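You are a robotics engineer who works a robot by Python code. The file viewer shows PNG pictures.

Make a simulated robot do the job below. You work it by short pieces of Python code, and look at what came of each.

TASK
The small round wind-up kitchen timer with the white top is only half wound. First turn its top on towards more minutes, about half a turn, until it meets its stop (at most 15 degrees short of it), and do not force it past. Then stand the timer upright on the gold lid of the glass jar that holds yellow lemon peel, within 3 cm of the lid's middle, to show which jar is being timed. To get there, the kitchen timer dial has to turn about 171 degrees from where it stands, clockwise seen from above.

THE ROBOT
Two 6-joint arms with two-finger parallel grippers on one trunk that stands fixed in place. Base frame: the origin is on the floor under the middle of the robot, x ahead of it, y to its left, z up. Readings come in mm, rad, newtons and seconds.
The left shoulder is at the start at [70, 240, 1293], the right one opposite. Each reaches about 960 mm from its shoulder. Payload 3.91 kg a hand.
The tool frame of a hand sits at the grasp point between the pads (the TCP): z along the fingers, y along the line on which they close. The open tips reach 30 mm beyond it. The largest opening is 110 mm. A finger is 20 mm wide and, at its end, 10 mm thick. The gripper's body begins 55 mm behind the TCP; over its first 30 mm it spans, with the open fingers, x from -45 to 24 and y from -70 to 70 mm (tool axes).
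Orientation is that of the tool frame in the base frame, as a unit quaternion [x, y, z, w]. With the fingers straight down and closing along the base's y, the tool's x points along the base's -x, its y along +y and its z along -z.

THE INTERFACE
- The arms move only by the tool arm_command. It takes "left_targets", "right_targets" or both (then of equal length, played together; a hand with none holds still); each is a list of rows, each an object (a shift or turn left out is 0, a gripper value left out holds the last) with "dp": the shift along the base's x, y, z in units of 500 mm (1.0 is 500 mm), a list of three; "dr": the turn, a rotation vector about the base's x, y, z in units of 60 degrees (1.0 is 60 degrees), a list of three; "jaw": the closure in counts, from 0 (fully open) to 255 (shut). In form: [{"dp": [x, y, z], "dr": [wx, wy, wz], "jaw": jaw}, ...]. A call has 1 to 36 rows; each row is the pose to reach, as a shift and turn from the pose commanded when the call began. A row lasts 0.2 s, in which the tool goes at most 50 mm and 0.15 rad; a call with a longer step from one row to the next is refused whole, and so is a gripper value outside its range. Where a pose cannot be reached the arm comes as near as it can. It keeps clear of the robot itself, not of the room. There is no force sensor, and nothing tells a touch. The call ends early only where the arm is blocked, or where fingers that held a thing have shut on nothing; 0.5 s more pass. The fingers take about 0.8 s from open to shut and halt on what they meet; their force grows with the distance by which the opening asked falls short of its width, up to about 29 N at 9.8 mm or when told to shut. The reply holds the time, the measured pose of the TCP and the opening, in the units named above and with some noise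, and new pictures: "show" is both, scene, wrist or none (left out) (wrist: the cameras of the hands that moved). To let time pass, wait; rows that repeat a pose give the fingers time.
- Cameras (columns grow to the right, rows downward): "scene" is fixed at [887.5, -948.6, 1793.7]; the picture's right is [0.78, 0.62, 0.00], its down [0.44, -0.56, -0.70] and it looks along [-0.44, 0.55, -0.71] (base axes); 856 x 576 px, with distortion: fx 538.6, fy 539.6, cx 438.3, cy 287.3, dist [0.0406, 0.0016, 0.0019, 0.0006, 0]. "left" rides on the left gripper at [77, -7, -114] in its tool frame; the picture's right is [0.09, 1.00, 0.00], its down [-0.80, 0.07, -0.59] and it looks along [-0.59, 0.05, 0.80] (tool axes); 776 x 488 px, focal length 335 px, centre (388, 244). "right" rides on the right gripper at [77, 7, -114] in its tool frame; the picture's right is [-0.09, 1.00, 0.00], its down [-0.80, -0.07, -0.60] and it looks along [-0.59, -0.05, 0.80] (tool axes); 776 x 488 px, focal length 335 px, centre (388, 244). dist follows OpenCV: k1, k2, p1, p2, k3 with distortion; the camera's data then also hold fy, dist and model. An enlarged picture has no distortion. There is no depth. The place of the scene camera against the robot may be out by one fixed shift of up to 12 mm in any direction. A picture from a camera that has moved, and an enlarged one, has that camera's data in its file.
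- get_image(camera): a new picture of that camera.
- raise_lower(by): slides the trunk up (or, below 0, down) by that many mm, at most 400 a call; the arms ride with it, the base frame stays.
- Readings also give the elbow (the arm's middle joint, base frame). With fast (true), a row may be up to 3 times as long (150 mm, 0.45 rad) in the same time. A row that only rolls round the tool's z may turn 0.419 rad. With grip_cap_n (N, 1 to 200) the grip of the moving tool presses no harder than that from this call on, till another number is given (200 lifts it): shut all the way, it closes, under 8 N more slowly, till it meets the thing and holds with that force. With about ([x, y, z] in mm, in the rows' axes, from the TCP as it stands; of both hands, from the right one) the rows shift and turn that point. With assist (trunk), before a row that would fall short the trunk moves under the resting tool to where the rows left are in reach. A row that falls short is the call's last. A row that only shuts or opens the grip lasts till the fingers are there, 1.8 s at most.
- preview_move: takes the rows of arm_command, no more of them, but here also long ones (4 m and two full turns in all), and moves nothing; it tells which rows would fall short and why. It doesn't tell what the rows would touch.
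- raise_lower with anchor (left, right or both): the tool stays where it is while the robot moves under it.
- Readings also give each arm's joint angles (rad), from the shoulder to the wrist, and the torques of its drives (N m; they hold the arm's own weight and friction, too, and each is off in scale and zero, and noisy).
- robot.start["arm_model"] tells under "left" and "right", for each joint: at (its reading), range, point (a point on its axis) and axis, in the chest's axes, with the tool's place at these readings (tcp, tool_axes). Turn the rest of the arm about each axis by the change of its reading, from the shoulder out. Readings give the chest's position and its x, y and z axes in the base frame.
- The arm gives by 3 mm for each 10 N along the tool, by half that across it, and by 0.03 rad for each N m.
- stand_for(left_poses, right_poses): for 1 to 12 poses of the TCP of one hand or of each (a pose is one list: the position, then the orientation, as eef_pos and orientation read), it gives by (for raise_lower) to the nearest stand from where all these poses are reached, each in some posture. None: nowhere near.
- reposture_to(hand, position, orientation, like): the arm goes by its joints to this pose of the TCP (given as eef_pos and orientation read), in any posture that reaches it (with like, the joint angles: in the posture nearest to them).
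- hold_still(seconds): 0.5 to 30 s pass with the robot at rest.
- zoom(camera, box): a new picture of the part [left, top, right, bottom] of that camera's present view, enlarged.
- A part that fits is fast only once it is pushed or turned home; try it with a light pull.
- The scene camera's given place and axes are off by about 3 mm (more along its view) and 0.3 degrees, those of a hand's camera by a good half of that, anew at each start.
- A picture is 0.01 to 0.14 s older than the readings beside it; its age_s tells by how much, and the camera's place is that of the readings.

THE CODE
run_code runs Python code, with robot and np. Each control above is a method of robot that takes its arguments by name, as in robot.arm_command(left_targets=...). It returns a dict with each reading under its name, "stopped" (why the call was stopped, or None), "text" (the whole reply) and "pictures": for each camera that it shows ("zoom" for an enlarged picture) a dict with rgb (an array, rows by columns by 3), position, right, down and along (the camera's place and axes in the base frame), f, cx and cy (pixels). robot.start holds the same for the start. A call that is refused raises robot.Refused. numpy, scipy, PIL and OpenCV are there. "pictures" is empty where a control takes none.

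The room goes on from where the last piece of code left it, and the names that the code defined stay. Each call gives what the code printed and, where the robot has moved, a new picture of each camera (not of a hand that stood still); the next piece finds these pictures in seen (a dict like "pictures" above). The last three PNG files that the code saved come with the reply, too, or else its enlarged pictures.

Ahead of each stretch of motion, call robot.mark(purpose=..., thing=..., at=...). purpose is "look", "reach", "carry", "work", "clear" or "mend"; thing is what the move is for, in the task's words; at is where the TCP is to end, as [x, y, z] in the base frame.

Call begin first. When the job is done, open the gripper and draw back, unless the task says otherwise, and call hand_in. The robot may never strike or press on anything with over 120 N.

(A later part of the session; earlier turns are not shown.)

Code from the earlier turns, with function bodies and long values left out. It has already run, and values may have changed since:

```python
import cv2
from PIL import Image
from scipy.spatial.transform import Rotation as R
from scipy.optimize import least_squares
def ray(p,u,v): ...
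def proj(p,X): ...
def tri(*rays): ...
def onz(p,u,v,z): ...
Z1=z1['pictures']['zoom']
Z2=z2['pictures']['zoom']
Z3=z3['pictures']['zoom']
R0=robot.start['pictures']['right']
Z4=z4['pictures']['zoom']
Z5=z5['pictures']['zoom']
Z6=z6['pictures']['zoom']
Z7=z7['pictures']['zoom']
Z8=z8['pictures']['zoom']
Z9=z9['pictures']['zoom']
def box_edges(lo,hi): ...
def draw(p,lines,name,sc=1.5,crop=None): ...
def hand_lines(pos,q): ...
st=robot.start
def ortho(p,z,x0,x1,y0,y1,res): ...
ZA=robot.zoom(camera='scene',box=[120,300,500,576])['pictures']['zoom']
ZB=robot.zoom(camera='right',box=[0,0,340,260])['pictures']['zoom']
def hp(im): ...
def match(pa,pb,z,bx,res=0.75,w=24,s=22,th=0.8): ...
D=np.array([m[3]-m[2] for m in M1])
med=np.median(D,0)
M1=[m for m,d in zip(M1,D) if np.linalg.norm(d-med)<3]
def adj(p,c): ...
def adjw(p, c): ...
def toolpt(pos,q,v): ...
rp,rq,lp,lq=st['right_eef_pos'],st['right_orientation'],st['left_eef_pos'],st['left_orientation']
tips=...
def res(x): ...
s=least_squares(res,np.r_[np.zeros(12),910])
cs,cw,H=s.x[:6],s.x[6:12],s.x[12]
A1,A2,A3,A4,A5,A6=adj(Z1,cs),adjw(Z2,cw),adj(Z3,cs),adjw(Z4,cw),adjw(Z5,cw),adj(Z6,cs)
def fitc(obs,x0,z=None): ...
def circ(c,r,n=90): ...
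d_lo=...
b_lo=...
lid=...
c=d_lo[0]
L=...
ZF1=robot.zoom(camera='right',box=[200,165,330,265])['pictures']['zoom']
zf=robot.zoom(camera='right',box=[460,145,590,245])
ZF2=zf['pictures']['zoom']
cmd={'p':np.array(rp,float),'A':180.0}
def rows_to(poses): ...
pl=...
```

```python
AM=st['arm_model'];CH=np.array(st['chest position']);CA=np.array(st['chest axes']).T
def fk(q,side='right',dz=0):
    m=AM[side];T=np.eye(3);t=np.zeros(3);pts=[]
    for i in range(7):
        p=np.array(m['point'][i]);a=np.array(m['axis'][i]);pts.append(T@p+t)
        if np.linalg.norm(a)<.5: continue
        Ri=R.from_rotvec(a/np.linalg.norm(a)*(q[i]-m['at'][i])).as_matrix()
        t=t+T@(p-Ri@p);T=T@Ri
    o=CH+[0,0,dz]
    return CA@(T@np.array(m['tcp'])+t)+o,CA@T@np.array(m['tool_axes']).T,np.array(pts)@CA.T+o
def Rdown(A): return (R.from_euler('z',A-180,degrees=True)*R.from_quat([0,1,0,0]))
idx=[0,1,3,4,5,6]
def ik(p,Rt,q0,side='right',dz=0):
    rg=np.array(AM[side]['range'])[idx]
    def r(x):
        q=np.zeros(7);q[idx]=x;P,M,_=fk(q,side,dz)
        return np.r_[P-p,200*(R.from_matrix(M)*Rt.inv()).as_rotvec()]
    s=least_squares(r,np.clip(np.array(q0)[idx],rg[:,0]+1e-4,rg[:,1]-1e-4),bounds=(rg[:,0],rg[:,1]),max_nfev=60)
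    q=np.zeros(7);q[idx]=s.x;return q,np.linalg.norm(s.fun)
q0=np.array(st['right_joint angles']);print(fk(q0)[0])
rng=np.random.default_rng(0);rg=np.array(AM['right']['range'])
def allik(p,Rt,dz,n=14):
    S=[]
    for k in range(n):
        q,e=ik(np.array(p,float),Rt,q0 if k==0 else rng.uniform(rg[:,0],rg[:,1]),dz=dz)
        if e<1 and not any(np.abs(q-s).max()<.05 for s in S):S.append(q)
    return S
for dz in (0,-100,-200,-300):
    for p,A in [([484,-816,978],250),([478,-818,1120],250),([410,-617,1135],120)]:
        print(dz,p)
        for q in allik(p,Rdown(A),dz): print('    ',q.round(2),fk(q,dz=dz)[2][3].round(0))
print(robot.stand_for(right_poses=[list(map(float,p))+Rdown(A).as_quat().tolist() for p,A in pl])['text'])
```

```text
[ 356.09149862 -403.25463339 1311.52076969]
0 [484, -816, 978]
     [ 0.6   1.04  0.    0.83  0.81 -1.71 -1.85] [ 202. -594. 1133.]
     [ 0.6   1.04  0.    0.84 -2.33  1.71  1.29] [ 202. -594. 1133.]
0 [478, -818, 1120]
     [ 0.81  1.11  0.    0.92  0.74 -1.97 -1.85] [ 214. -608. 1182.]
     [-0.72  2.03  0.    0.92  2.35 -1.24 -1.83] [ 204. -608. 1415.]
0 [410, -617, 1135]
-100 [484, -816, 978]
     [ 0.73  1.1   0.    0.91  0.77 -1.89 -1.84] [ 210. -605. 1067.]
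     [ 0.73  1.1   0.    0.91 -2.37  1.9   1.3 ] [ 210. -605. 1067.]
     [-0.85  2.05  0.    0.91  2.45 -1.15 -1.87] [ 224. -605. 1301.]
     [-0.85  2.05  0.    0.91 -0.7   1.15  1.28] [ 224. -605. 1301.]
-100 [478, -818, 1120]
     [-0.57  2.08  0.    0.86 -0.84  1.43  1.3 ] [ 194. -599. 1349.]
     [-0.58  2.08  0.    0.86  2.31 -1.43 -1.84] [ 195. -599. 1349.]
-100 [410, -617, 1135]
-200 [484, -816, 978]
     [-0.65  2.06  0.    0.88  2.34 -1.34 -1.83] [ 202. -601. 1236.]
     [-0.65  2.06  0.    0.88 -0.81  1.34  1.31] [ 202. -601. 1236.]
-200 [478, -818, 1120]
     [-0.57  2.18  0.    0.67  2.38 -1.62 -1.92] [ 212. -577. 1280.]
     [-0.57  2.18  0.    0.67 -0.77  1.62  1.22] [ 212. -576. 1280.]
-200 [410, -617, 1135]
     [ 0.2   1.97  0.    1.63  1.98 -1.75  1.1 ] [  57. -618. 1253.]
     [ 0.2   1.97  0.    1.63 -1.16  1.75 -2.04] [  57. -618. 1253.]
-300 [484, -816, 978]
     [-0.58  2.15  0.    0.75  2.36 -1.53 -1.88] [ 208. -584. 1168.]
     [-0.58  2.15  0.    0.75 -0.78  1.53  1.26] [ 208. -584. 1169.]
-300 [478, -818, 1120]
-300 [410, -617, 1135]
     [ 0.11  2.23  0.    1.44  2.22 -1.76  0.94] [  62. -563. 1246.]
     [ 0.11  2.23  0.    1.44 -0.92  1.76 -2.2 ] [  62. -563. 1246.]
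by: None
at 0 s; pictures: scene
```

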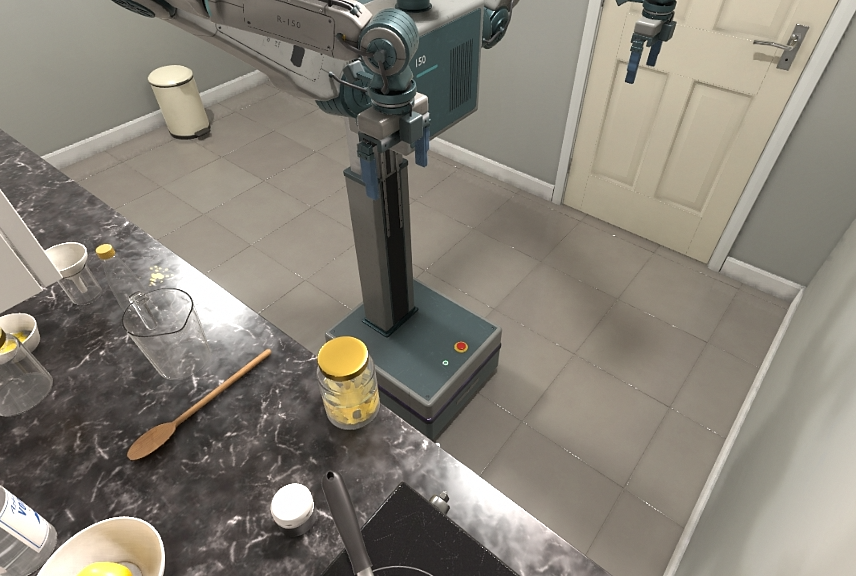

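```python
A9=adj(Z9,cs)
def height(p,base,top):
    B=onz(p,*base,H);o,d=ray(p,*top);t=(B[:2]-o[:2])@d[:2]/(d[:2]@d[:2]);return B.round(0),(o+t*d).round(0)
print('bottle',height(A9,(262,322),(192,190)));print('jug',height(A9,(335,397),(291,309)));print('funnel',height(A9,(158,272),(122,203)))
for dz in (-200,-230,-260):
    q=q0.copy();print('dz',dz)
    for d in np.linspace(0,dz,6): q,e=ik(np.array(rp),Rdown(180),q,dz=d)
    print(' anchored',q.round(2),round(e,1),fk(q,dz=dz)[2][3].round(0))
    prev=(np.array(rp),180)
    for p,A in [([420,-620,1240],215)]+pl:
        em=0;q2=9
        for s_ in np.linspace(0,1,6)[1:]:
            q,e=ik(prev[0]+(np.array(p)-prev[0])*s_,Rdown(prev[1]+(A-prev[1])*s_),q,dz=dz);em=max(em,e);q2=min(q2,q[1])
        prev=(np.array(p,float),A);print('  ',p,A,q.round(2),round(em,1),round(q2,2),fk(q,dz=dz)[2][3].round(0))
```

```text
bottle (array([-105., -742.,  910.]), array([-103., -736., 1104.]))
jug (array([  54., -751.,  910.]), array([  54., -747., 1046.]))
funnel (array([-274., -776.,  910.]), array([-273., -768., 1015.]))
dz -200
 anchored [ 0.29  2.57  0.    1.77  2.67 -1.64  0.12] 28.1 [ -11. -463. 1427.]
   [420, -620, 1240] 215 [ 0.06  2.26  0.    1.39  2.25 -1.75 -0.75] 0.8 2.26 [  73. -556. 1355.]
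   [478, -818, 1120] 250 [-0.57  2.18  0.    0.67  2.38 -1.62 -1.92] 0.0 2.16 [ 212. -577. 1280.]
   [484, -816, 978] 250 [-0.65  2.06  0.    0.88  2.34 -1.34 -1.83] 0.0 2.06 [ 202. -601. 1236.]
   [449, -816, 978] 250 [-0.43  1.95  0.    1.01  2.11 -1.4  -1.75] 0.0 1.95 [ 150. -622. 1221.]
   [449, -816, 978] 165 [-0.43  1.94  0.    1.01  2.11 -1.4  -0.27] 0.0 1.94 [ 150. -622. 1221.]
   [449, -816, 978] 79 [-0.43  1.95  0.    1.01  2.11 -1.4   1.24] 0.0 1.95 [ 150. -622. 1221.]
   [440, -800, 1160] 79 [-0.31  2.14  0.    0.84  2.2  -1.69  1.16] 0.0 1.97 [ 155. -586. 1297.]
   [410, -617, 1160] 120 [ 0.18  2.05  0.    1.59  2.05 -1.74  1.06] 0.0 2.04 [  56. -605. 1281.]
   [410, -617, 1135] 120 [ 0.2   1.97  0.    1.63  1.98 -1.75  1.1 ] 0.0 1.97 [  57. -618. 1253.]
dz -230
 anchored [ 0.3   2.57  0.    1.7   2.7  -1.69  0.09] 40.7 [ -13. -463. 1397.]
   [420, -620, 1240] 215 [ 0.04  2.32  0.    1.32  2.3  -1.78 -0.8 ] 13.7 2.32 [  79. -540. 1343.]
   [478, -818, 1120] 250 [-0.6   2.22  0.    0.58  2.41 -1.68 -1.96] 0.0 2.21 [ 224. -568. 1255.]
   [484, -816, 978] 250 [-0.61  2.08  0.    0.86  2.33 -1.4  -1.84] 0.0 2.08 [ 201. -597. 1216.]
   [449, -816, 978] 250 [-0.4   1.97  0.    0.99  2.12 -1.45 -1.76] 0.0 1.97 [ 150. -618. 1202.]
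   [449, -816, 978] 165 [-0.4   1.97  0.    0.99  2.12 -1.45 -0.28] 0.0 1.97 [ 150. -618. 1202.]
   [449, -816, 978] 79 [-0.4   1.97  0.    0.99  2.12 -1.45  1.22] 0.0 1.97 [ 150. -618. 1202.]
   [440, -800, 1160] 79 [-0.34  2.19  0.    0.76  2.25 -1.74  1.12] 0.0 2.0 [ 167. -575. 1279.]
   [410, -617, 1160] 120 [ 0.15  2.13  0.    1.53  2.12 -1.74  1.01] 0.0 2.12 [  58. -588. 1280.]
   [410, -617, 1135] 120 [ 0.17  2.06  0.    1.58  2.06 -1.74  1.05] 0.0 2.06 [  56. -602. 1256.]
dz -260
 anchored [ 0.3   2.57  0.    1.63  2.73 -1.74  0.07] 54.0 [ -15. -463. 1367.]
   [420, -620, 1240] 215 [ 0.01  2.38  0.    1.23  2.35 -1.82 -0.85] 27.3 2.38 [  88. -524. 1328.]
   [478, -818, 1120] 250 [-0.65  2.25  0.    0.44  2.46 -1.76 -2.02] 0.0 2.25 [ 242. -559. 1225.]
   [484, -816, 978] 250 [-0.59  2.11  0.    0.82  2.34 -1.45 -1.85] 0.0 2.11 [ 203. -592. 1196.]
   [449, -816, 978] 250 [-0.38  2.    0.    0.95  2.14 -1.49 -1.78] 0.0 2.0 [ 152. -612. 1185.]
   [449, -816, 978] 165 [-0.38  2.    0.    0.95  2.14 -1.49 -0.29] 0.0 2.0 [ 152. -612. 1185.]
   [449, -816, 978] 79 [-0.38  2.01  0.    0.95  2.14 -1.49  1.21] 0.0 2.0 [ 152. -612. 1185.]
   [440, -800, 1160] 79 [-0.39  2.23  0.    0.65  2.3  -1.79  1.06] 0.0 2.04 [ 184. -564. 1257.]
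   [410, -617, 1160] 120 [ 0.12  2.2   0.    1.47  2.19 -1.75  0.96] 0.0 2.19 [  60. -572. 1275.]
   [410, -617, 1135] 120 [ 0.14  2.14  0.    1.52  2.13 -1.74  1.01] 0.0 2.14 [  58. -585. 1254.]
at 0 s; pictures: none, as the robot has not moved
```

```python
from scipy.interpolate import CubicSpline, PchipInterpolator
def azim(q):
    x=R.from_quat(q).apply([1,0,0]);return np.degrees(np.arctan2(x[1],x[0]))%360
def rep(r):
    print('t',r['clock'],'stopped',r['stopped'],'pos',r['right_eef_pos'],'A',round(azim(r['right_orientation']),2),'z axis',R.from_quat(r['right_orientation']).apply([0,0,1]).round(4),'gap',r['right_finger_gap'])
    print('  q',r['right_joint angles'],'tau',r['right_joint torques'],'chest',r['chest position'])
def path(wps,n):
    W=np.array([np.r_[cmd['p'],cmd['A']]]+[np.r_[p,A] for p,A in wps],float)
    d=np.r_[0,np.cumsum(np.linalg.norm(np.diff(W,axis=0)*[1,1,1,2],axis=1))];d/=d[-1]
    t=np.linspace(0,1,n+1);v=np.minimum(1,np.minimum(t[:-1]+.5/n,1-t[:-1]-.5/n)/0.25);s_=np.cumsum(v)/v.sum()
    Q=PchipInterpolator(d,W)(s_);return [(q[:3],q[3]) for q in Q]
def go(poses,**kw):
    r=robot.arm_command(right_targets=rows_to(poses),**kw)
    if r['stopped'] is None: cmd['p']=np.array(poses[-1][0],float);cmd['A']=float(poses[-1][1])
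    else: print(r['text'])
    rep(r);return r
robot.mark(purpose='reach',thing='kitchen timer',at=[478,-818,1115])
r=robot.raise_lower(by=-180);rep(r)
cmd['p']=np.array(r['right_eef_pos'],float)
P=path([([412,-617,1150],218),([478,-818,1115],250)],14)
P=[(p,A,51*(i+1)/14) for i,(p,A) in enumerate(P)]
print(robot.preview_move(right_targets=rows_to(P))['text'])
```

```text
t 2.9 stopped None pos [358.9, -402.1, 1130.6] A 180.0 z axis [-0.002  0.    -1.   ] gap 110.0
  q [0.216, 2.292, 0.0, 2.192, 2.293, -1.368, 0.463] tau [5.49, 10.61, -0.05, -4.03, -0.2, -0.21, 0.04] chest [3.6, -0.6, 1111.7]
every row is in reach
at 3 s; pictures: scene, right, left
```

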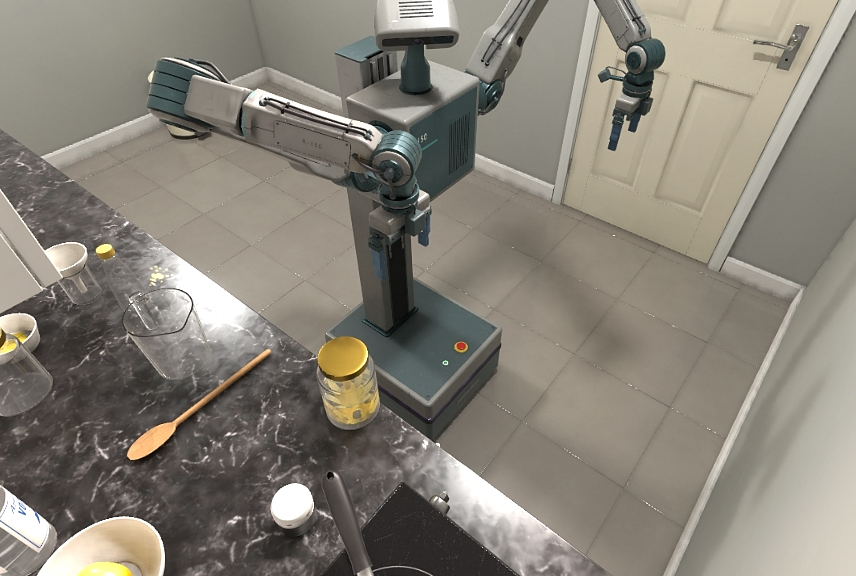

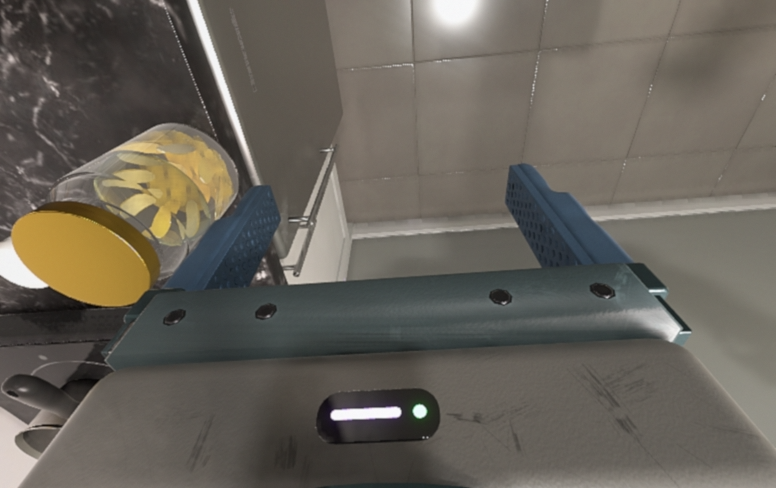

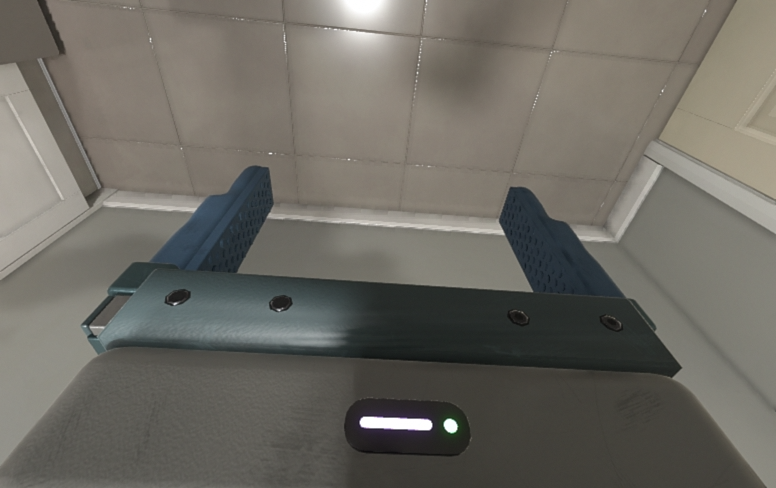

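```python
ZL2=robot.zoom(camera='right',box=[0,180,200,320])['pictures']['zoom']
P=path([([412,-617,1150],218),([478,-818,1115],250)],15)
P=[(p,A,51*(i+1)/15) for i,(p,A) in enumerate(P)]
r=go(P)
W=robot.get_image(camera='right')['pictures']['right'];Wh=W;rh=r
u,v=proj(W,[484,-816,945])[0];print(u,v)
ZT=robot.zoom(camera='right',box=[int(u-80),int(v-55),int(u+80),int(v+55)])['pictures']['zoom']
```

```text
t 7.2 stopped None pos [477.1, -820.0, 1116.0] A 249.73 z axis [ 5.0e-04  2.8e-03 -1.0e+00] gap 87.8
  q [-0.536, 2.145, 0.0, 0.74, 2.339, -1.571, -1.887] tau [17.59, 17.68, 0.44, -3.85, -0.26, -0.32, 0.04] chest [2.9, -1.0, 1112.9]
383.28419979813316 121.64742056975074
at 7 s; pictures: scene, right, 022_zoom.png, 025_zoom.png
```

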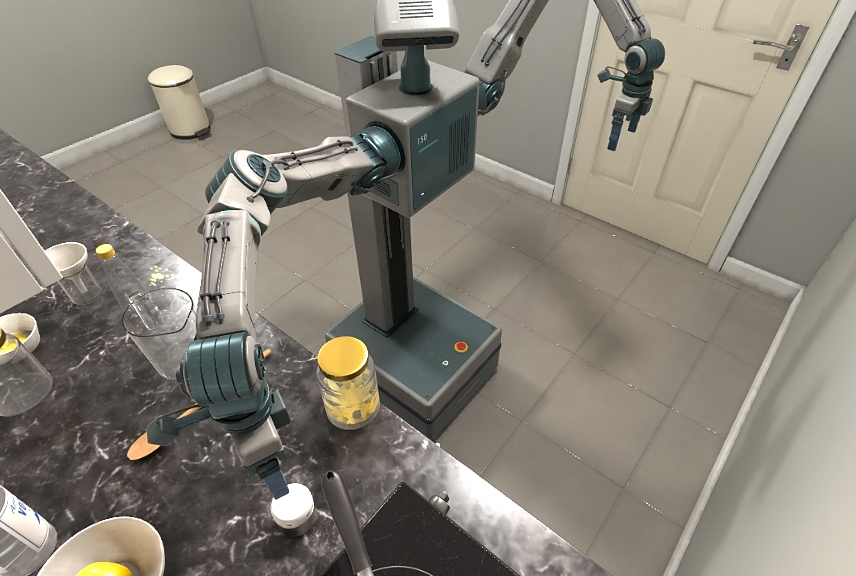

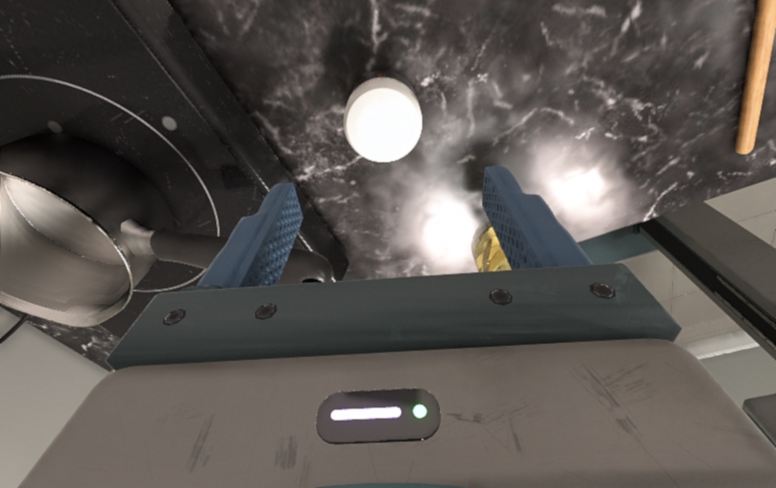

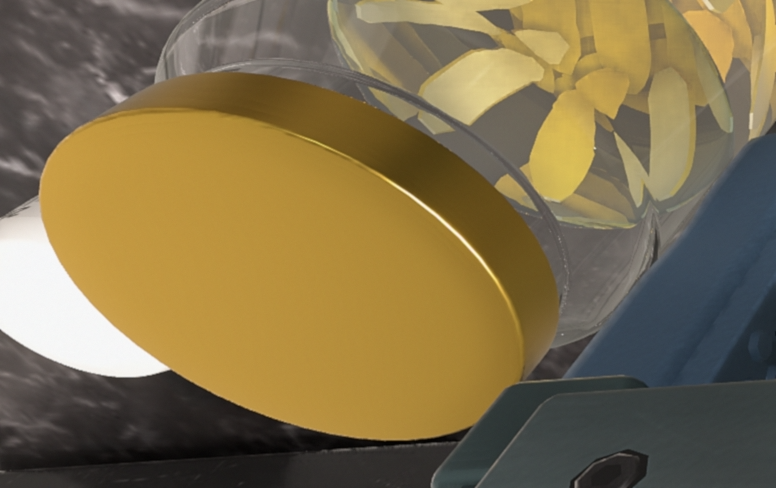

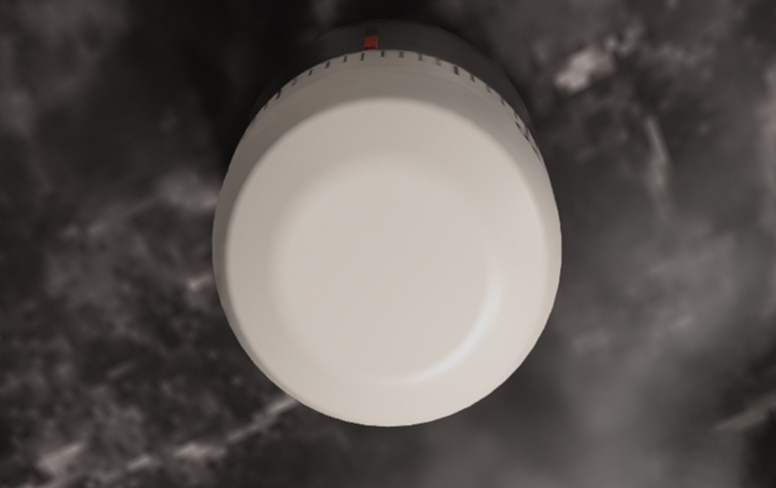

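```python
ZC=robot.zoom(camera='right',box=[230,0,680,283])['pictures']['zoom']
def robust(M,t=2.5):
    D=np.array([m[3]-m[2] for m in M]);med=np.median(D,0);print(len(M),med)
    return [m for m,d in zip(M,D) if np.linalg.norm(d-med)<t]
M2=robust(match(ZC,ZB,910,(200,600,-950,-570),th=.7));M3=robust(match(ZC,ZA,910,(200,600,-950,-570),th=.7))
wt=[(ZF1,toolpt(rp,rq,[0,-55.6,30]),np.array([574,246])/1.3),(ZF2,toolpt(rp,rq,[0,55.6,30]),np.array([390,249])/1.3)]
def res(x):
    cs,cw,h,e1,e2=x[:6],x[6:12],x[12],x[13:19],x[19:25]
    r=[cs[:3]/7,cs[3:]/0.3,cw[:3]/1.7,cw[3:]/0.17,e1[:3]/.5,e1[3:]/.1,e2[:3]/.5,e2[3:]/.1]
    a=adj(ZA,cs);b=adj(adjw(ZB,cw),e1);c=adj(adjw(ZC,cw),e2)
    for m in M1[::2]: r.append((onz(a,*m[0],h)-onz(b,*m[1],h))[:2]/0.6)
    for m in M2: r.append((onz(c,*m[0],h)-onz(b,*m[1],h))[:2]/0.6)
    for m in M3: r.append((onz(c,*m[0],h)-onz(a,*m[1],h))[:2]/0.6)
    for p,X,uv in tips: r.append((proj(adj(p,cs),X)[0]-uv)/2.5)
    for p,X,uv in wt: r.append((proj(adjw(p,cw),X)[0]-uv)/4)
    return np.concatenate(r)
s=least_squares(res,np.r_[np.zeros(12),910,np.zeros(12)]);np.set_printoptions(suppress=True);print(s.x.round(2),s.cost,np.sqrt(np.diag(np.linalg.inv(s.jac.T@s.jac))).round(2))
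cs,cw,H,e1,e2=s.x[:6],s.x[6:12],s.x[12],s.x[13:19],s.x[19:25]
A1,A2,A3,A4,AT,AL=adj(Z1,cs),adj(adjw(Z2,cw),e1),adj(Z3,cs),adj(adjw(Z4,cw),e1),adj(adjw(ZT,cw),e2),adjw(ZL2,cw)
d_lo=fitc([(A1,[(330,391),(360,402),(395,407),(430,402),(470,385),(510,350),(535,312),(548,265)]),(A2,[(290,128),(330,119),(380,127),(420,147),(460,180),(485,215),(497,255),(490,290)]),(AT,[(260,111),(290,80),(330,59),(385,49),(440,59),(490,88),(525,128)])],[483,-815,940,32]);print(d_lo)
lid=fitc([(A3,[(273,185),(300,122),(350,88),(410,79),(470,98),(505,135),(513,165),(490,222),(440,258),(380,269),(320,256),(285,225)]),(A4,[(167,280),(185,232),(250,199),(320,209),(400,255),(450,320),(462,375),(440,437),(360,466),(280,448),(215,395),(180,340)]),(AL,[(40,195),(70,135),(170,108),(300,137),(420,202),(500,290),(522,360),(390,440),(280,420),(170,370),(80,290)])],[408,-617,1065,42]);print(lid)
c=d_lo[0]
L=[(circ(c[:3],c[3]),(255,0,0)),(circ([c[0],c[1],H],c[3]),(0,255,0)),(circ([c[0],c[1],c[2]+17],31.3),(0,0,255)),(circ([c[0],c[1],c[2]+25],20),(255,0,255))]
draw(A1,L,'a.png',2,(230,80,620,480));draw(A2,L,'b.png',2,(180,40,600,380));draw(AT,L,'c.png',1.7,(180,0,600,460))
```

```text
57 [0.79869604 3.7520628  0.        ]
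85 [6.98693275 5.14004946 0.        ]
[ -4.05  -2.54  -1.95   0.02   0.12   0.16  -0.54   1.69   1.16   0.08
  -0.07  -0.   910.75  -0.05  -0.11   0.38  -0.1    0.04   0.01   0.
   0.21  -0.27   0.04   0.05   0.01] 18.034843857743994 [1.52 1.1  1.51 0.06 0.08 0.06 0.37 0.37 0.62 0.08 0.08 0.08 0.93 0.46
 0.46 0.45 0.07 0.07 0.07 0.46 0.48 0.44 0.08 0.07 0.07]
(array([ 485. , -817.4,  946.3,   31.4]), np.float64(0.28))
(array([ 411.2, -618.9, 1068.4,   41.5]), np.float64(0.49))
at 7 s; pictures: a.png, b.png, c.png
```

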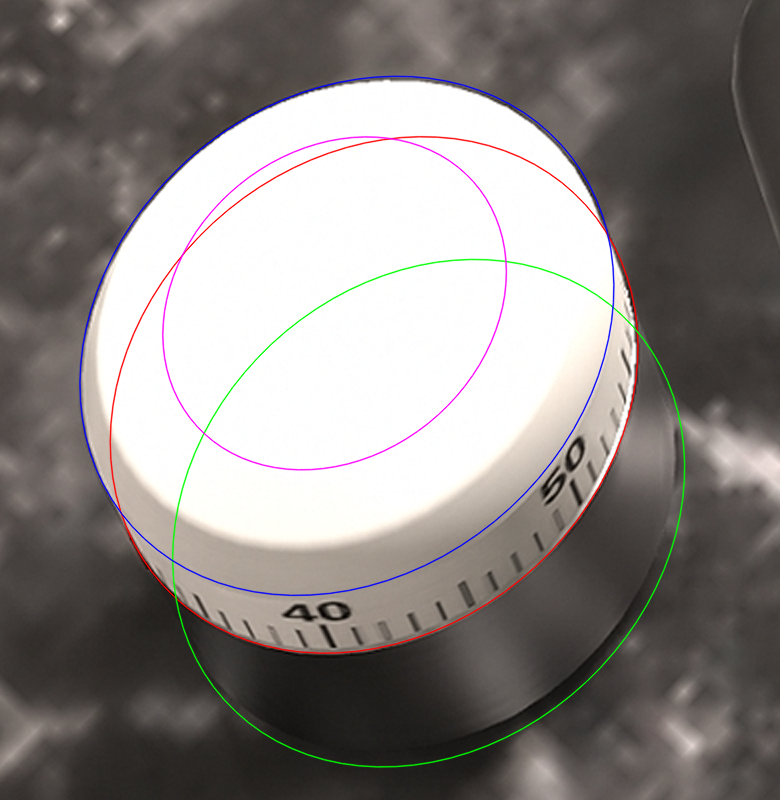

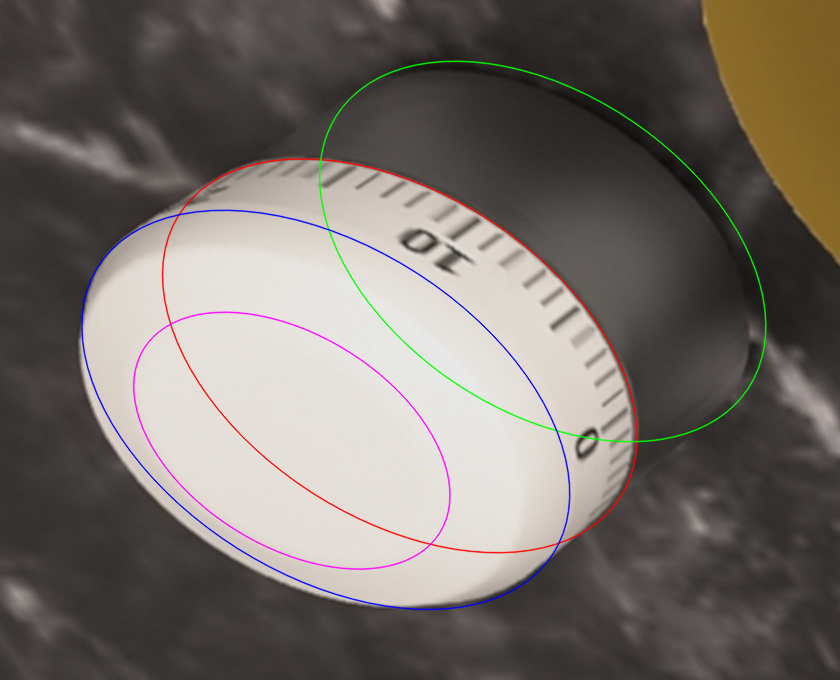

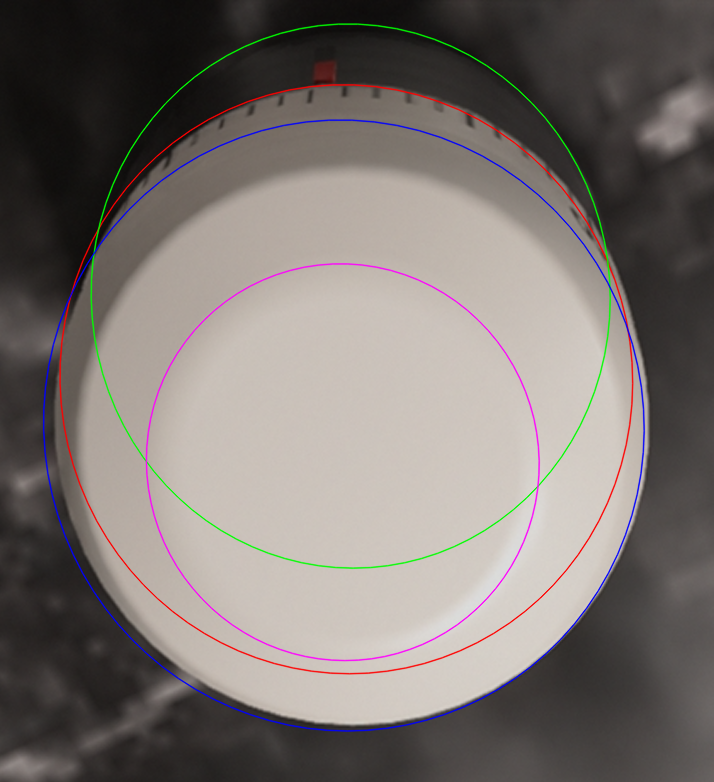

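```python
def wrist(box=None,n=4):
    ps=[(robot.get_image(camera='right')['pictures']['right']) for _ in range(n)]
    p=dict(ps[-1] if box is None else robot.zoom(camera='right',box=box)['pictures']['zoom'])
    for k in('position','right','down','along'):p[k]=np.mean([q[k] for q in ps+[p]],0)
    return adjw(p,cw)
ps=np.array([robot.get_image(camera='right')['pictures']['right']['position'] for _ in range(6)]);print(ps.mean(0),ps.std(0))
print('expected cam',Rdown(250).apply(R.from_quat(rq).inv().apply(R0['position']-np.array(rp)))+cmd['p'])
robot.mark(purpose='reach',thing='kitchen timer',at=[484.5,-817,979.5])
P=path([([482,-817,1060],250),([484.8,-816,979],250)],7)
r=go(P)
G0=wrist([270,60,490,260])
L=[(circ(c[:3],c[3]),(255,0,0)),(circ([c[0],c[1],c[2]+17],31.3),(0,0,255))]
draw(G0,L,'a.png',1.5)
ZS=robot.zoom(camera='scene',box=[210,420,380,560])['pictures']['zoom']
Image.fromarray(ZS['rgb']).save('b.png')
```

```text
[ 444.1 -891.  1231.2] [0. 0. 0.]
expected cam [ 445.11113947 -889.06429262 1228.54417276]
t 9.2 stopped None pos [482.3, -817.6, 978.8] A 249.73 z axis [ 0.0005  0.0028 -1.    ] gap 87.8
  q [-0.646, 2.042, 0.0, 0.911, 2.318, -1.314, -1.819] tau [16.59, 16.24, -0.24, -4.27, -0.26, -0.2, -0.02] chest [2.9, -1.1, 1112.9]
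at 9 s; pictures: scene, right, a.png, b.png
```

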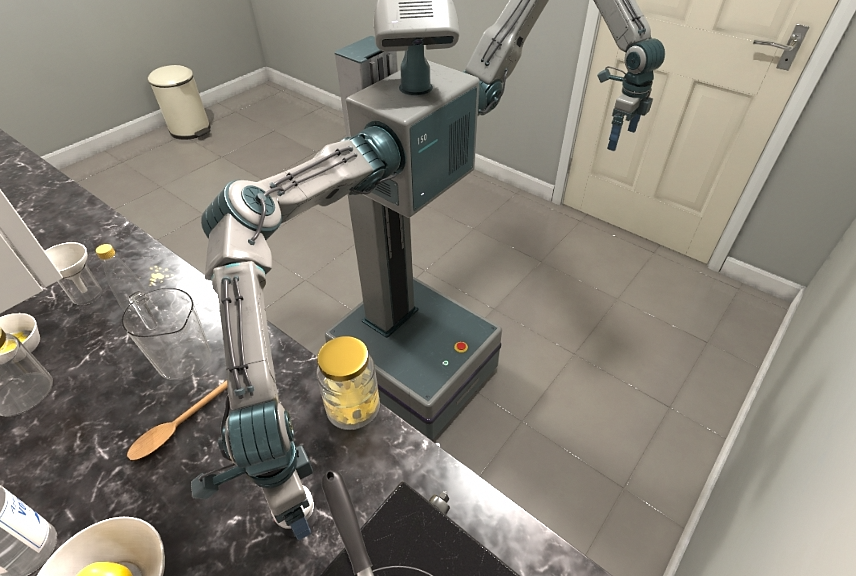

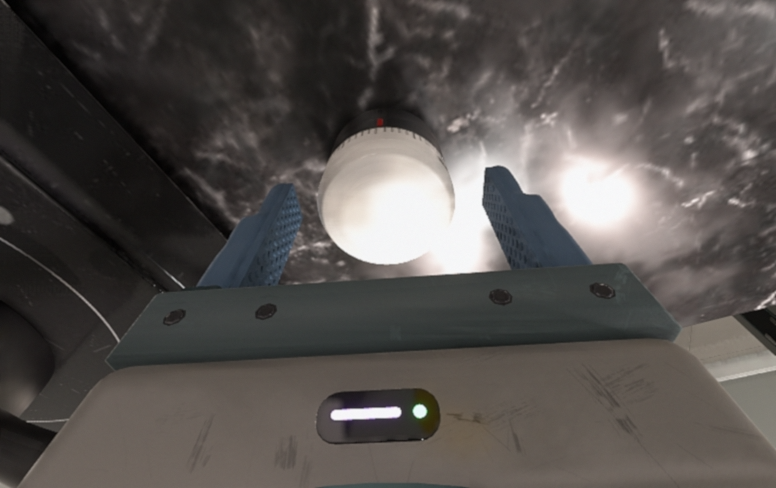

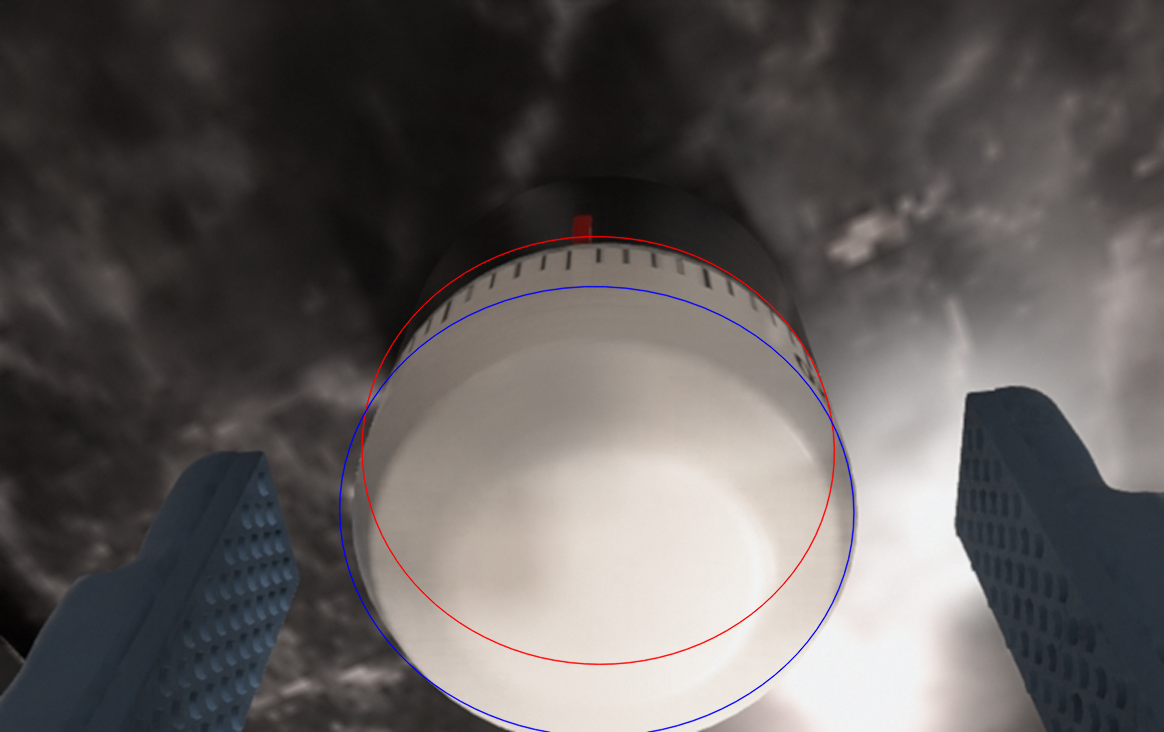

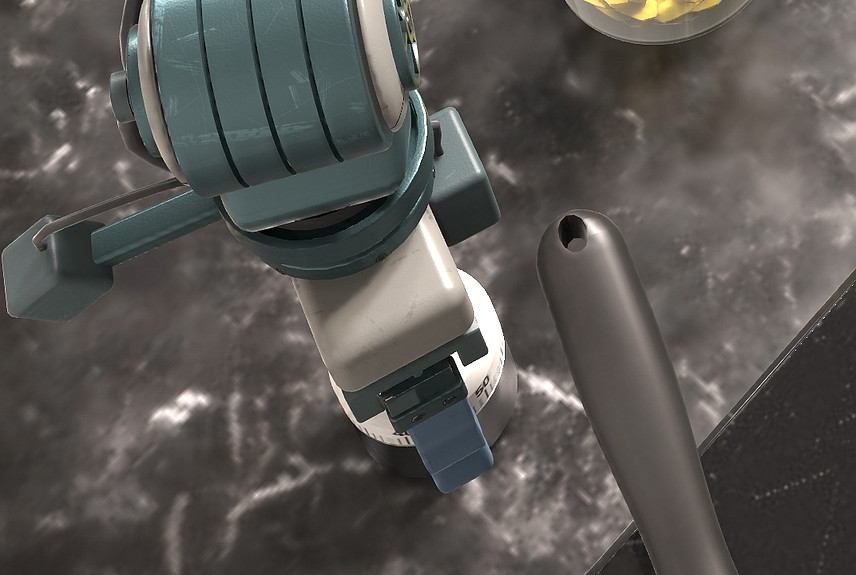

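```python
Rq=R.from_quat(rq).inv()
TC={'position':Rq.apply(R0['position']-np.array(rp)),**{k:Rq.apply(R0[k]) for k in('right','down','along')}};print(TC)
def tcam(p):
    q=dict(p);q.update(TC);return adjw(q,cw)
T0=tcam(G0)
pts=[(x/1.5,y/1.5) for x,y in [(400,355),(435,303),(490,264),(545,247),(600,242),(660,248),(720,271),(770,310),(810,365)]]
for z in (29,31,33,35): print(z,fitc([(T0,pts)],[0,0,z,31],z))
sil=[(x/1.5,y/1.5) for x,y in [(352,520),(358,580),(385,640),(440,700),(500,731),(705,731),(770,693),(830,615),(857,520)]]
for z in (11,13,15): print(z,fitc([(T0,sil)],[0,0,z,31],z))
for uv in [(262,452),(299,583),(968,393),(956,533)]: print(onz(T0,uv[0]/1.5,uv[1]/1.5,30).round(1))
draw(adj(ZS,cs),[(circ(c[:3],c[3]),(255,0,0))]+[(toolpt(r['right_eef_pos'],r['right_orientation'],e),(0,255,0)) for e in box_edges((-10,-54,-30),(10,-44,30))+box_edges((-22,-60,-107),(22,60,-57))],'a.png',2,(250,150,700,540))
```

```text
{'position': array([  78.02724417,    6.6       , -113.54417276]), 'right': array([-0.08739583,  0.9961    , -0.0021748 ]), 'down': array([-0.8005116 , -0.0716    , -0.59500221]), 'along': array([-0.59290862, -0.0503    ,  0.80371579])}
29 (array([ 3.9, -1.6, 29. , 29. ]), np.float64(0.16))
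31 (array([ 2.9, -1.7, 31. , 29.4]), np.float64(0.16))
33 (array([ 1.8, -1.8, 33.6, 29.8]), np.float64(0.16))
35 (array([ 0.8, -1.9, 46.6, 30.2]), np.float64(0.16))
11 (array([ 1.4, -1.7, 11. , 29.5]), np.float64(0.27))
13 (array([ 0.2, -1.8, 13. , 29.9]), np.float64(0.27))
15 (array([-1. , -1.9, 15. , 30.4]), np.float64(0.28))
[  9.6 -44.9  30. ]
[-10.3 -44.9  30. ]
[ 9.7 44.8 30. ]
[-10.3  44.9  30. ]
at 9 s; pictures: a.png
```

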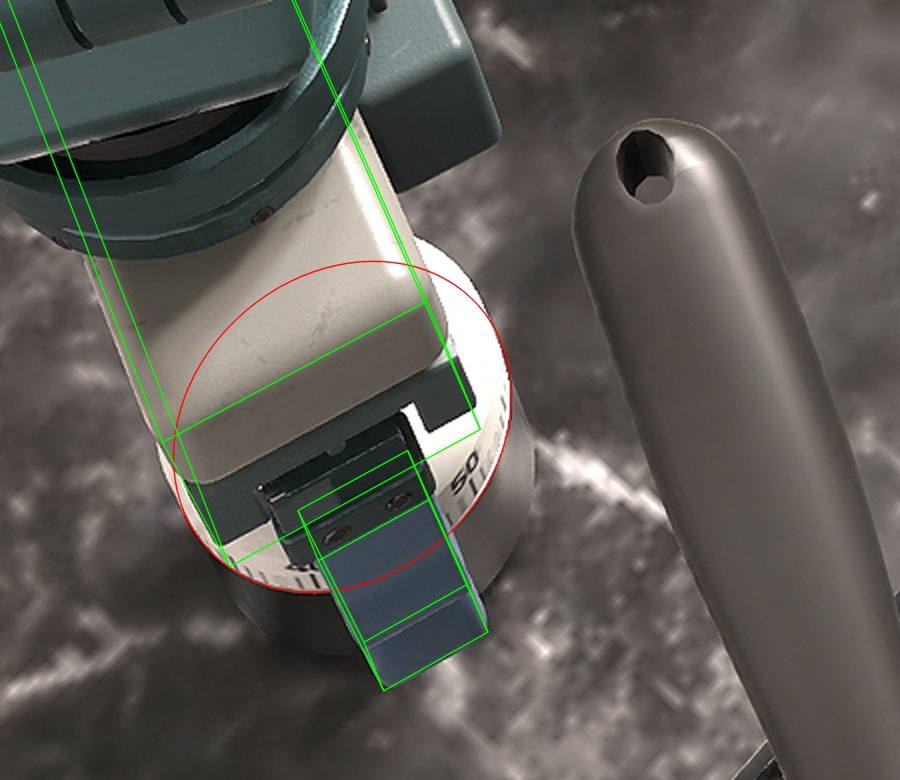

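```python
p1=cmd['p']+[1.9,0,0]
r=go([(p1,250,90),(p1,250,255)],grip_cap_n=22)
G1=wrist([270,60,490,280]);T1=tcam(G1);rg_=r
draw(T1,[(circ([0,0,34],30.5),(255,0,0)),(circ([0,0,14],30.2),(0,0,255))],'a.png',1.5)
```

```text
t 10.7 stopped None pos [485.6, -815.8, 977.6] A 249.73 z axis [-0.0011  0.0016 -1.    ] gap 61.1
  q [-0.658, 2.049, 0.0, 0.904, 2.332, -1.312, -1.822] tau [17.62, 16.12, 0.12, -4.14, -0.1, -0.14, 0.06] chest [3.2, -1.2, 1112.9]
at 11 s; pictures: scene, right, a.png
```

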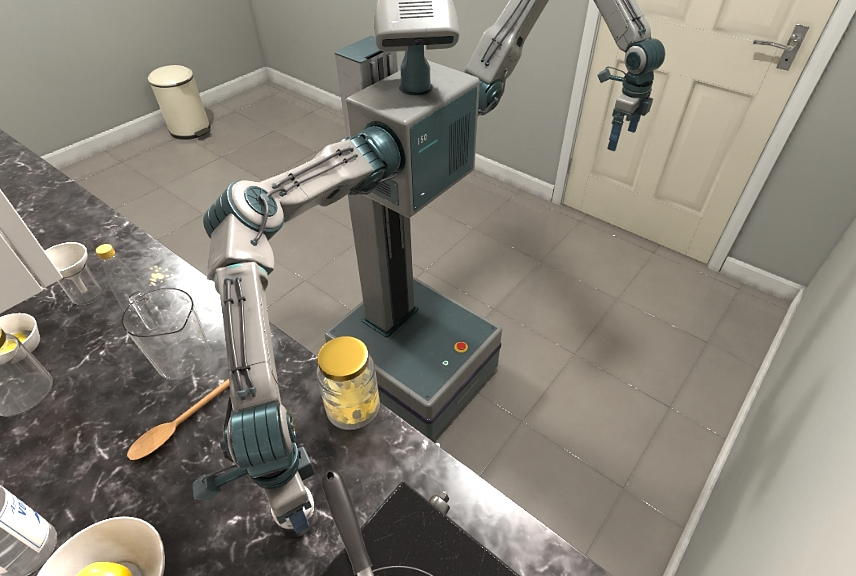

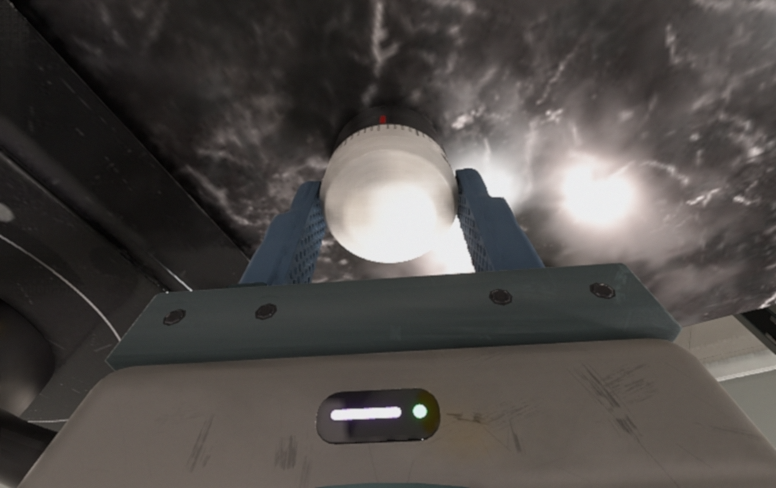

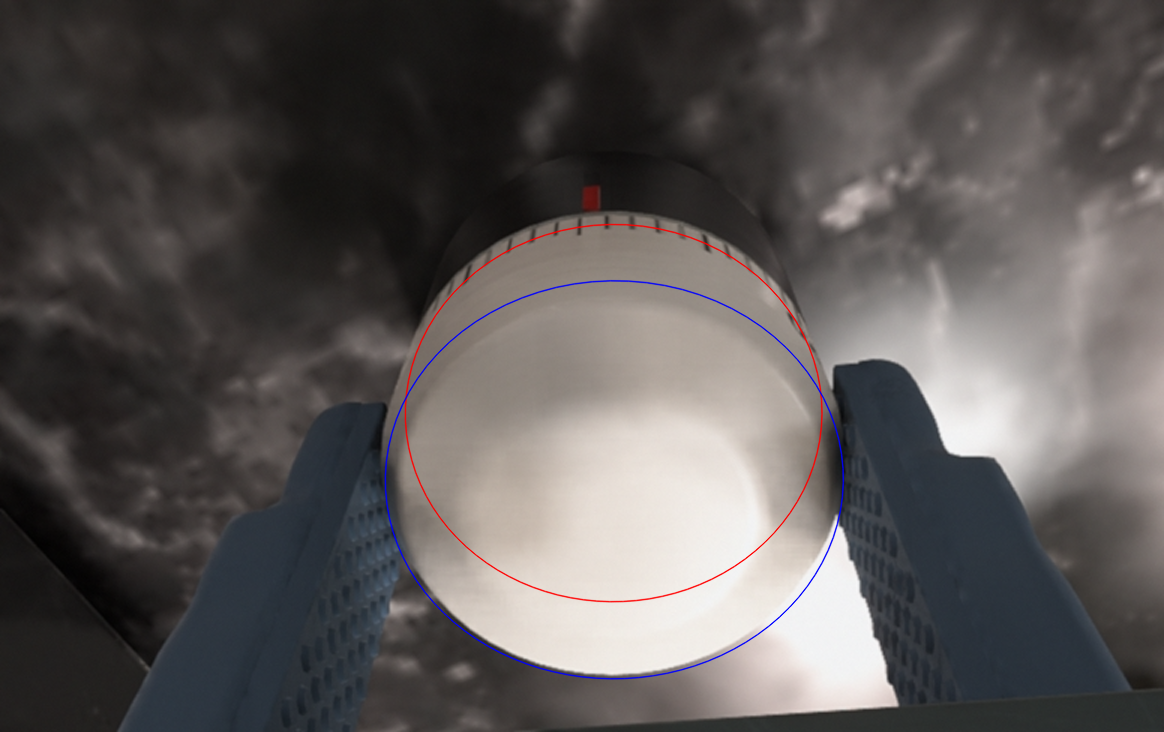

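```python
pg=cmd['p'].copy()
pw=pg+[-32,0,-2.5]
robot.mark(purpose='carry',thing='kitchen timer, clear of the pan handle',at=pw.tolist())
r=go([(pg+[-1,0,5],250),(pg+[-10,0,8],250),(pg+[-24,0,8],250),(pg+[-32,0,4],250),(pg+[-32,0,0],250),(pw,250)],show='wrist')
Wa=adjw(r['pictures']['right'],cw);G2=wrist([270,60,490,280],0+1)
robot.mark(purpose='work',thing='kitchen timer dial',at=pw.tolist())
r=go([(pw,250-a) for a in (5,14,24,34,43,48)])
G3=wrist([270,60,490,280],1)
Image.fromarray(G2['rgb']).save('a.png');draw(G3,[],'b.png',1.5)
```

```text
t 12.2 stopped None pos [453.6, -816.9, 978.6] A 249.73 z axis [-0.0011  0.0016 -1.    ] gap 61.1
  q [-0.457, 1.936, 0.0, 1.016, 2.117, -1.361, -1.745] tau [13.55, 18.84, 0.09, -3.2, -0.06, -0.33, -0.03] chest [3.2, -1.3, 1113.0]
t 13.9 stopped None pos [452.6, -816.0, 979.0] A 201.79 z axis [ 0.0012  0.0043 -1.    ] gap 61.1
  q [-0.454, 1.934, 0.0, 1.018, 2.114, -1.361, -0.908] tau [12.7, 18.88, -0.37, -3.0, -0.21, -0.36, 0.06] chest [2.8, -1.1, 1112.9]
at 14 s; pictures: scene, right, a.png, b.png
```

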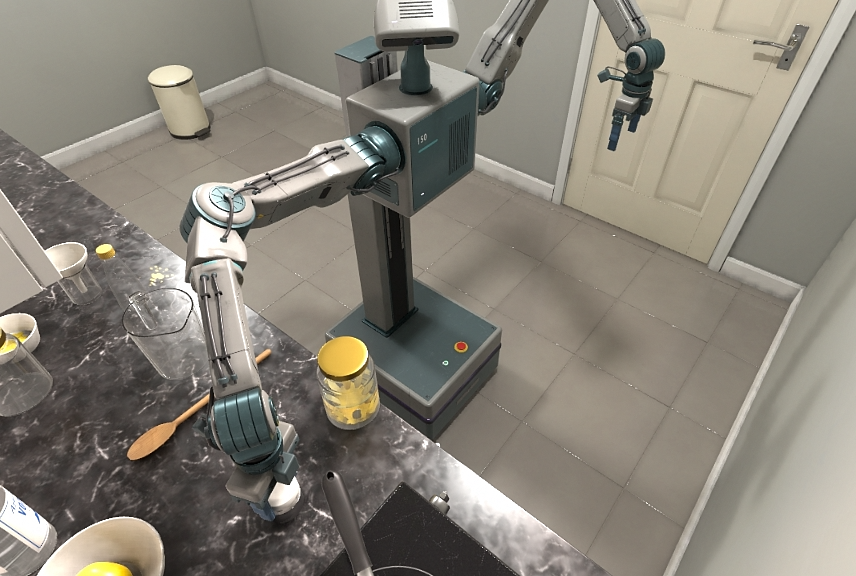

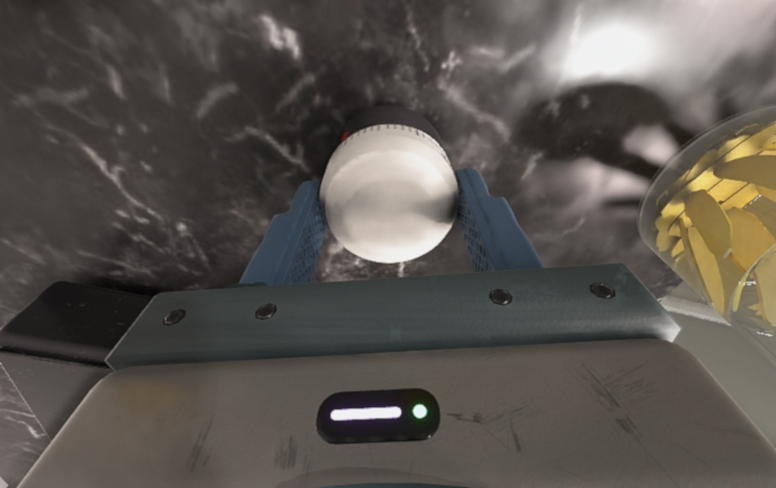

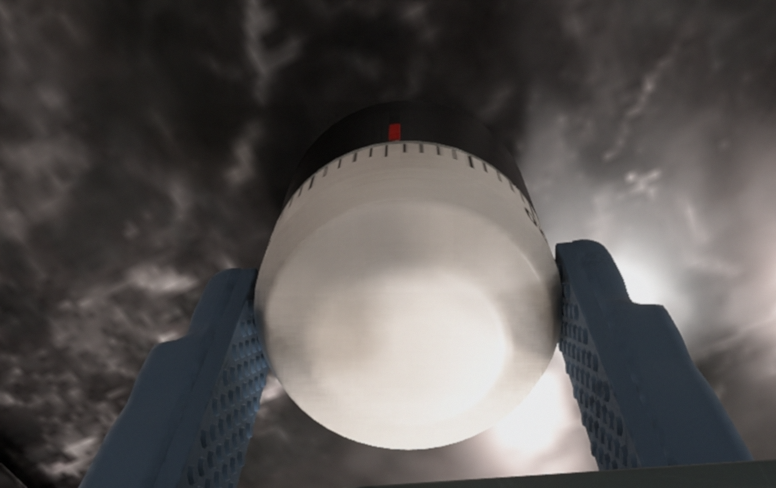

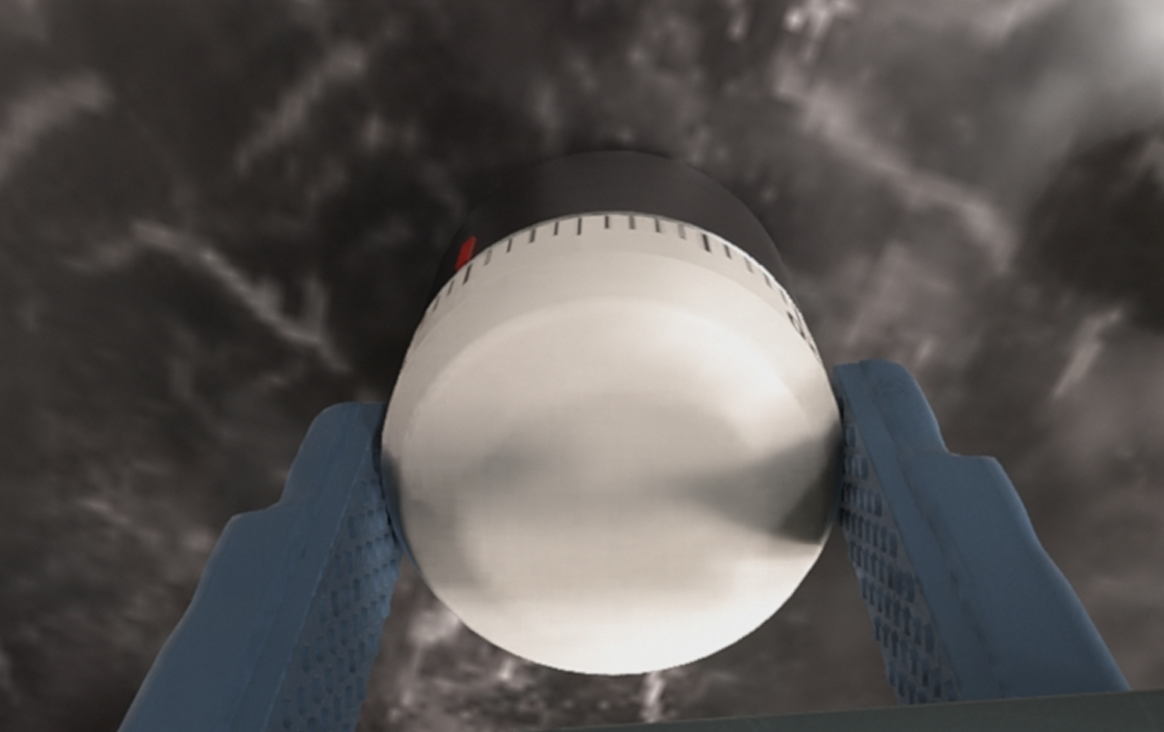

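```python
def oncyl(p,u,v,c,rad):
    o,d=ray(p,u,v);oo=o[:2]-np.array(c[:2]);a=d[:2]@d[:2];b=oo@d[:2];D=b*b-a*(oo@oo-rad*rad)
    t=(-b-np.sqrt(max(D,0)))/a;return o+t*d
def redc(p):
    im=p['rgb'].astype(float);m=(im[...,0]>60)&(im[...,0]>1.8*im[...,1])&(im[...,0]>1.8*im[...,2])
    v,u=np.nonzero(m);return (u.mean(),v.mean(),m.sum()) if m.sum() else None
for G in (G1,G2,G3):
    u,v,n=redc(G);X=onz(tcam(G),u,v,42);print(u,v,n,X.round(1),np.degrees(np.arctan2(X[1],X[0]-.5)))
for uv in [(468,268),(487,253),(509,240),(532,231),(556,224),(580,220),(607,217),(632,217),(657,221),(680,226),(705,237)]:
    X=onz(tcam(G3),uv[0]/1.5,uv[1]/1.5,34);print(np.degrees(np.arctan2(X[1],X[0]-.5)).round(1),end=' ')
print()
def jac(q,dz=-179):
    J=np.zeros((3,7));Jp=np.zeros((7,3,7))
    for i in idx:
        d=np.zeros(7);d[i]=1e-4;a=fk(q+d,dz=dz);b=fk(q-d,dz=dz);J[:,i]=(a[0]-b[0])/2e-1;Jp[:,:,i]=(a[2]-b[2])/2e-1
    return J,Jp
free=[(st['right_joint angles'],st['right_joint torques']),([0.216,2.292,0,2.192,2.293,-1.368,0.463],[5.49,10.61,0,-4.03,0,0,0]),(rh['right_joint angles'],rh['right_joint torques']),([-0.646,2.042,0,0.911,2.318,-1.314,-1.819],[16.59,16.24,0,-4.27,0,0,0]),(rg_['right_joint angles'],rg_['right_joint torques'])]
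def reg(q):
    J,Jp=jac(np.array(q));return np.stack([Jp[3,2],Jp[5,2]],1)[[0,1,3]]
Am=np.vstack([reg(q) for q,t in free]);bm=np.concatenate([np.array(t)[[0,1,3]] for q,t in free]);wm=np.linalg.lstsq(Am,bm,rcond=None)[0];print(wm,(Am@wm-bm).round(2))
def force(r):
    A=reg(r['right_joint angles']);e=np.array(r['right_joint torques'])[[0,1,3]]-A@wm;return (-e/A[:,1]).round(1)
print(force(r))
```

```text
393.58378378378376 132.16756756756757 185 [31.6 -0.4 42. ] -0.6603310830354303
394.15204678362574 131.87134502923976 171 [31.7 -0.2 42. ] -0.4361605333427334
310.2064516129032 167.95483870967743 155 [ 25.9 -18.5  42. ] -36.14706569840769
-33.8 -27.6 -21.2 -15.1 -9.0 -3.1 3.5 9.5 15.7 21.4 28.2 
[22.67351552 24.95271926] [ 0.08  0.37 -1.66  0.78  0.17 -1.9  -4.53  1.45 -2.37 -3.46  1.85 -1.74
 -4.36  1.77 -1.96]
[-3.6  3.6  8.7]
at 14 s; pictures: none, as the robot has not moved
```

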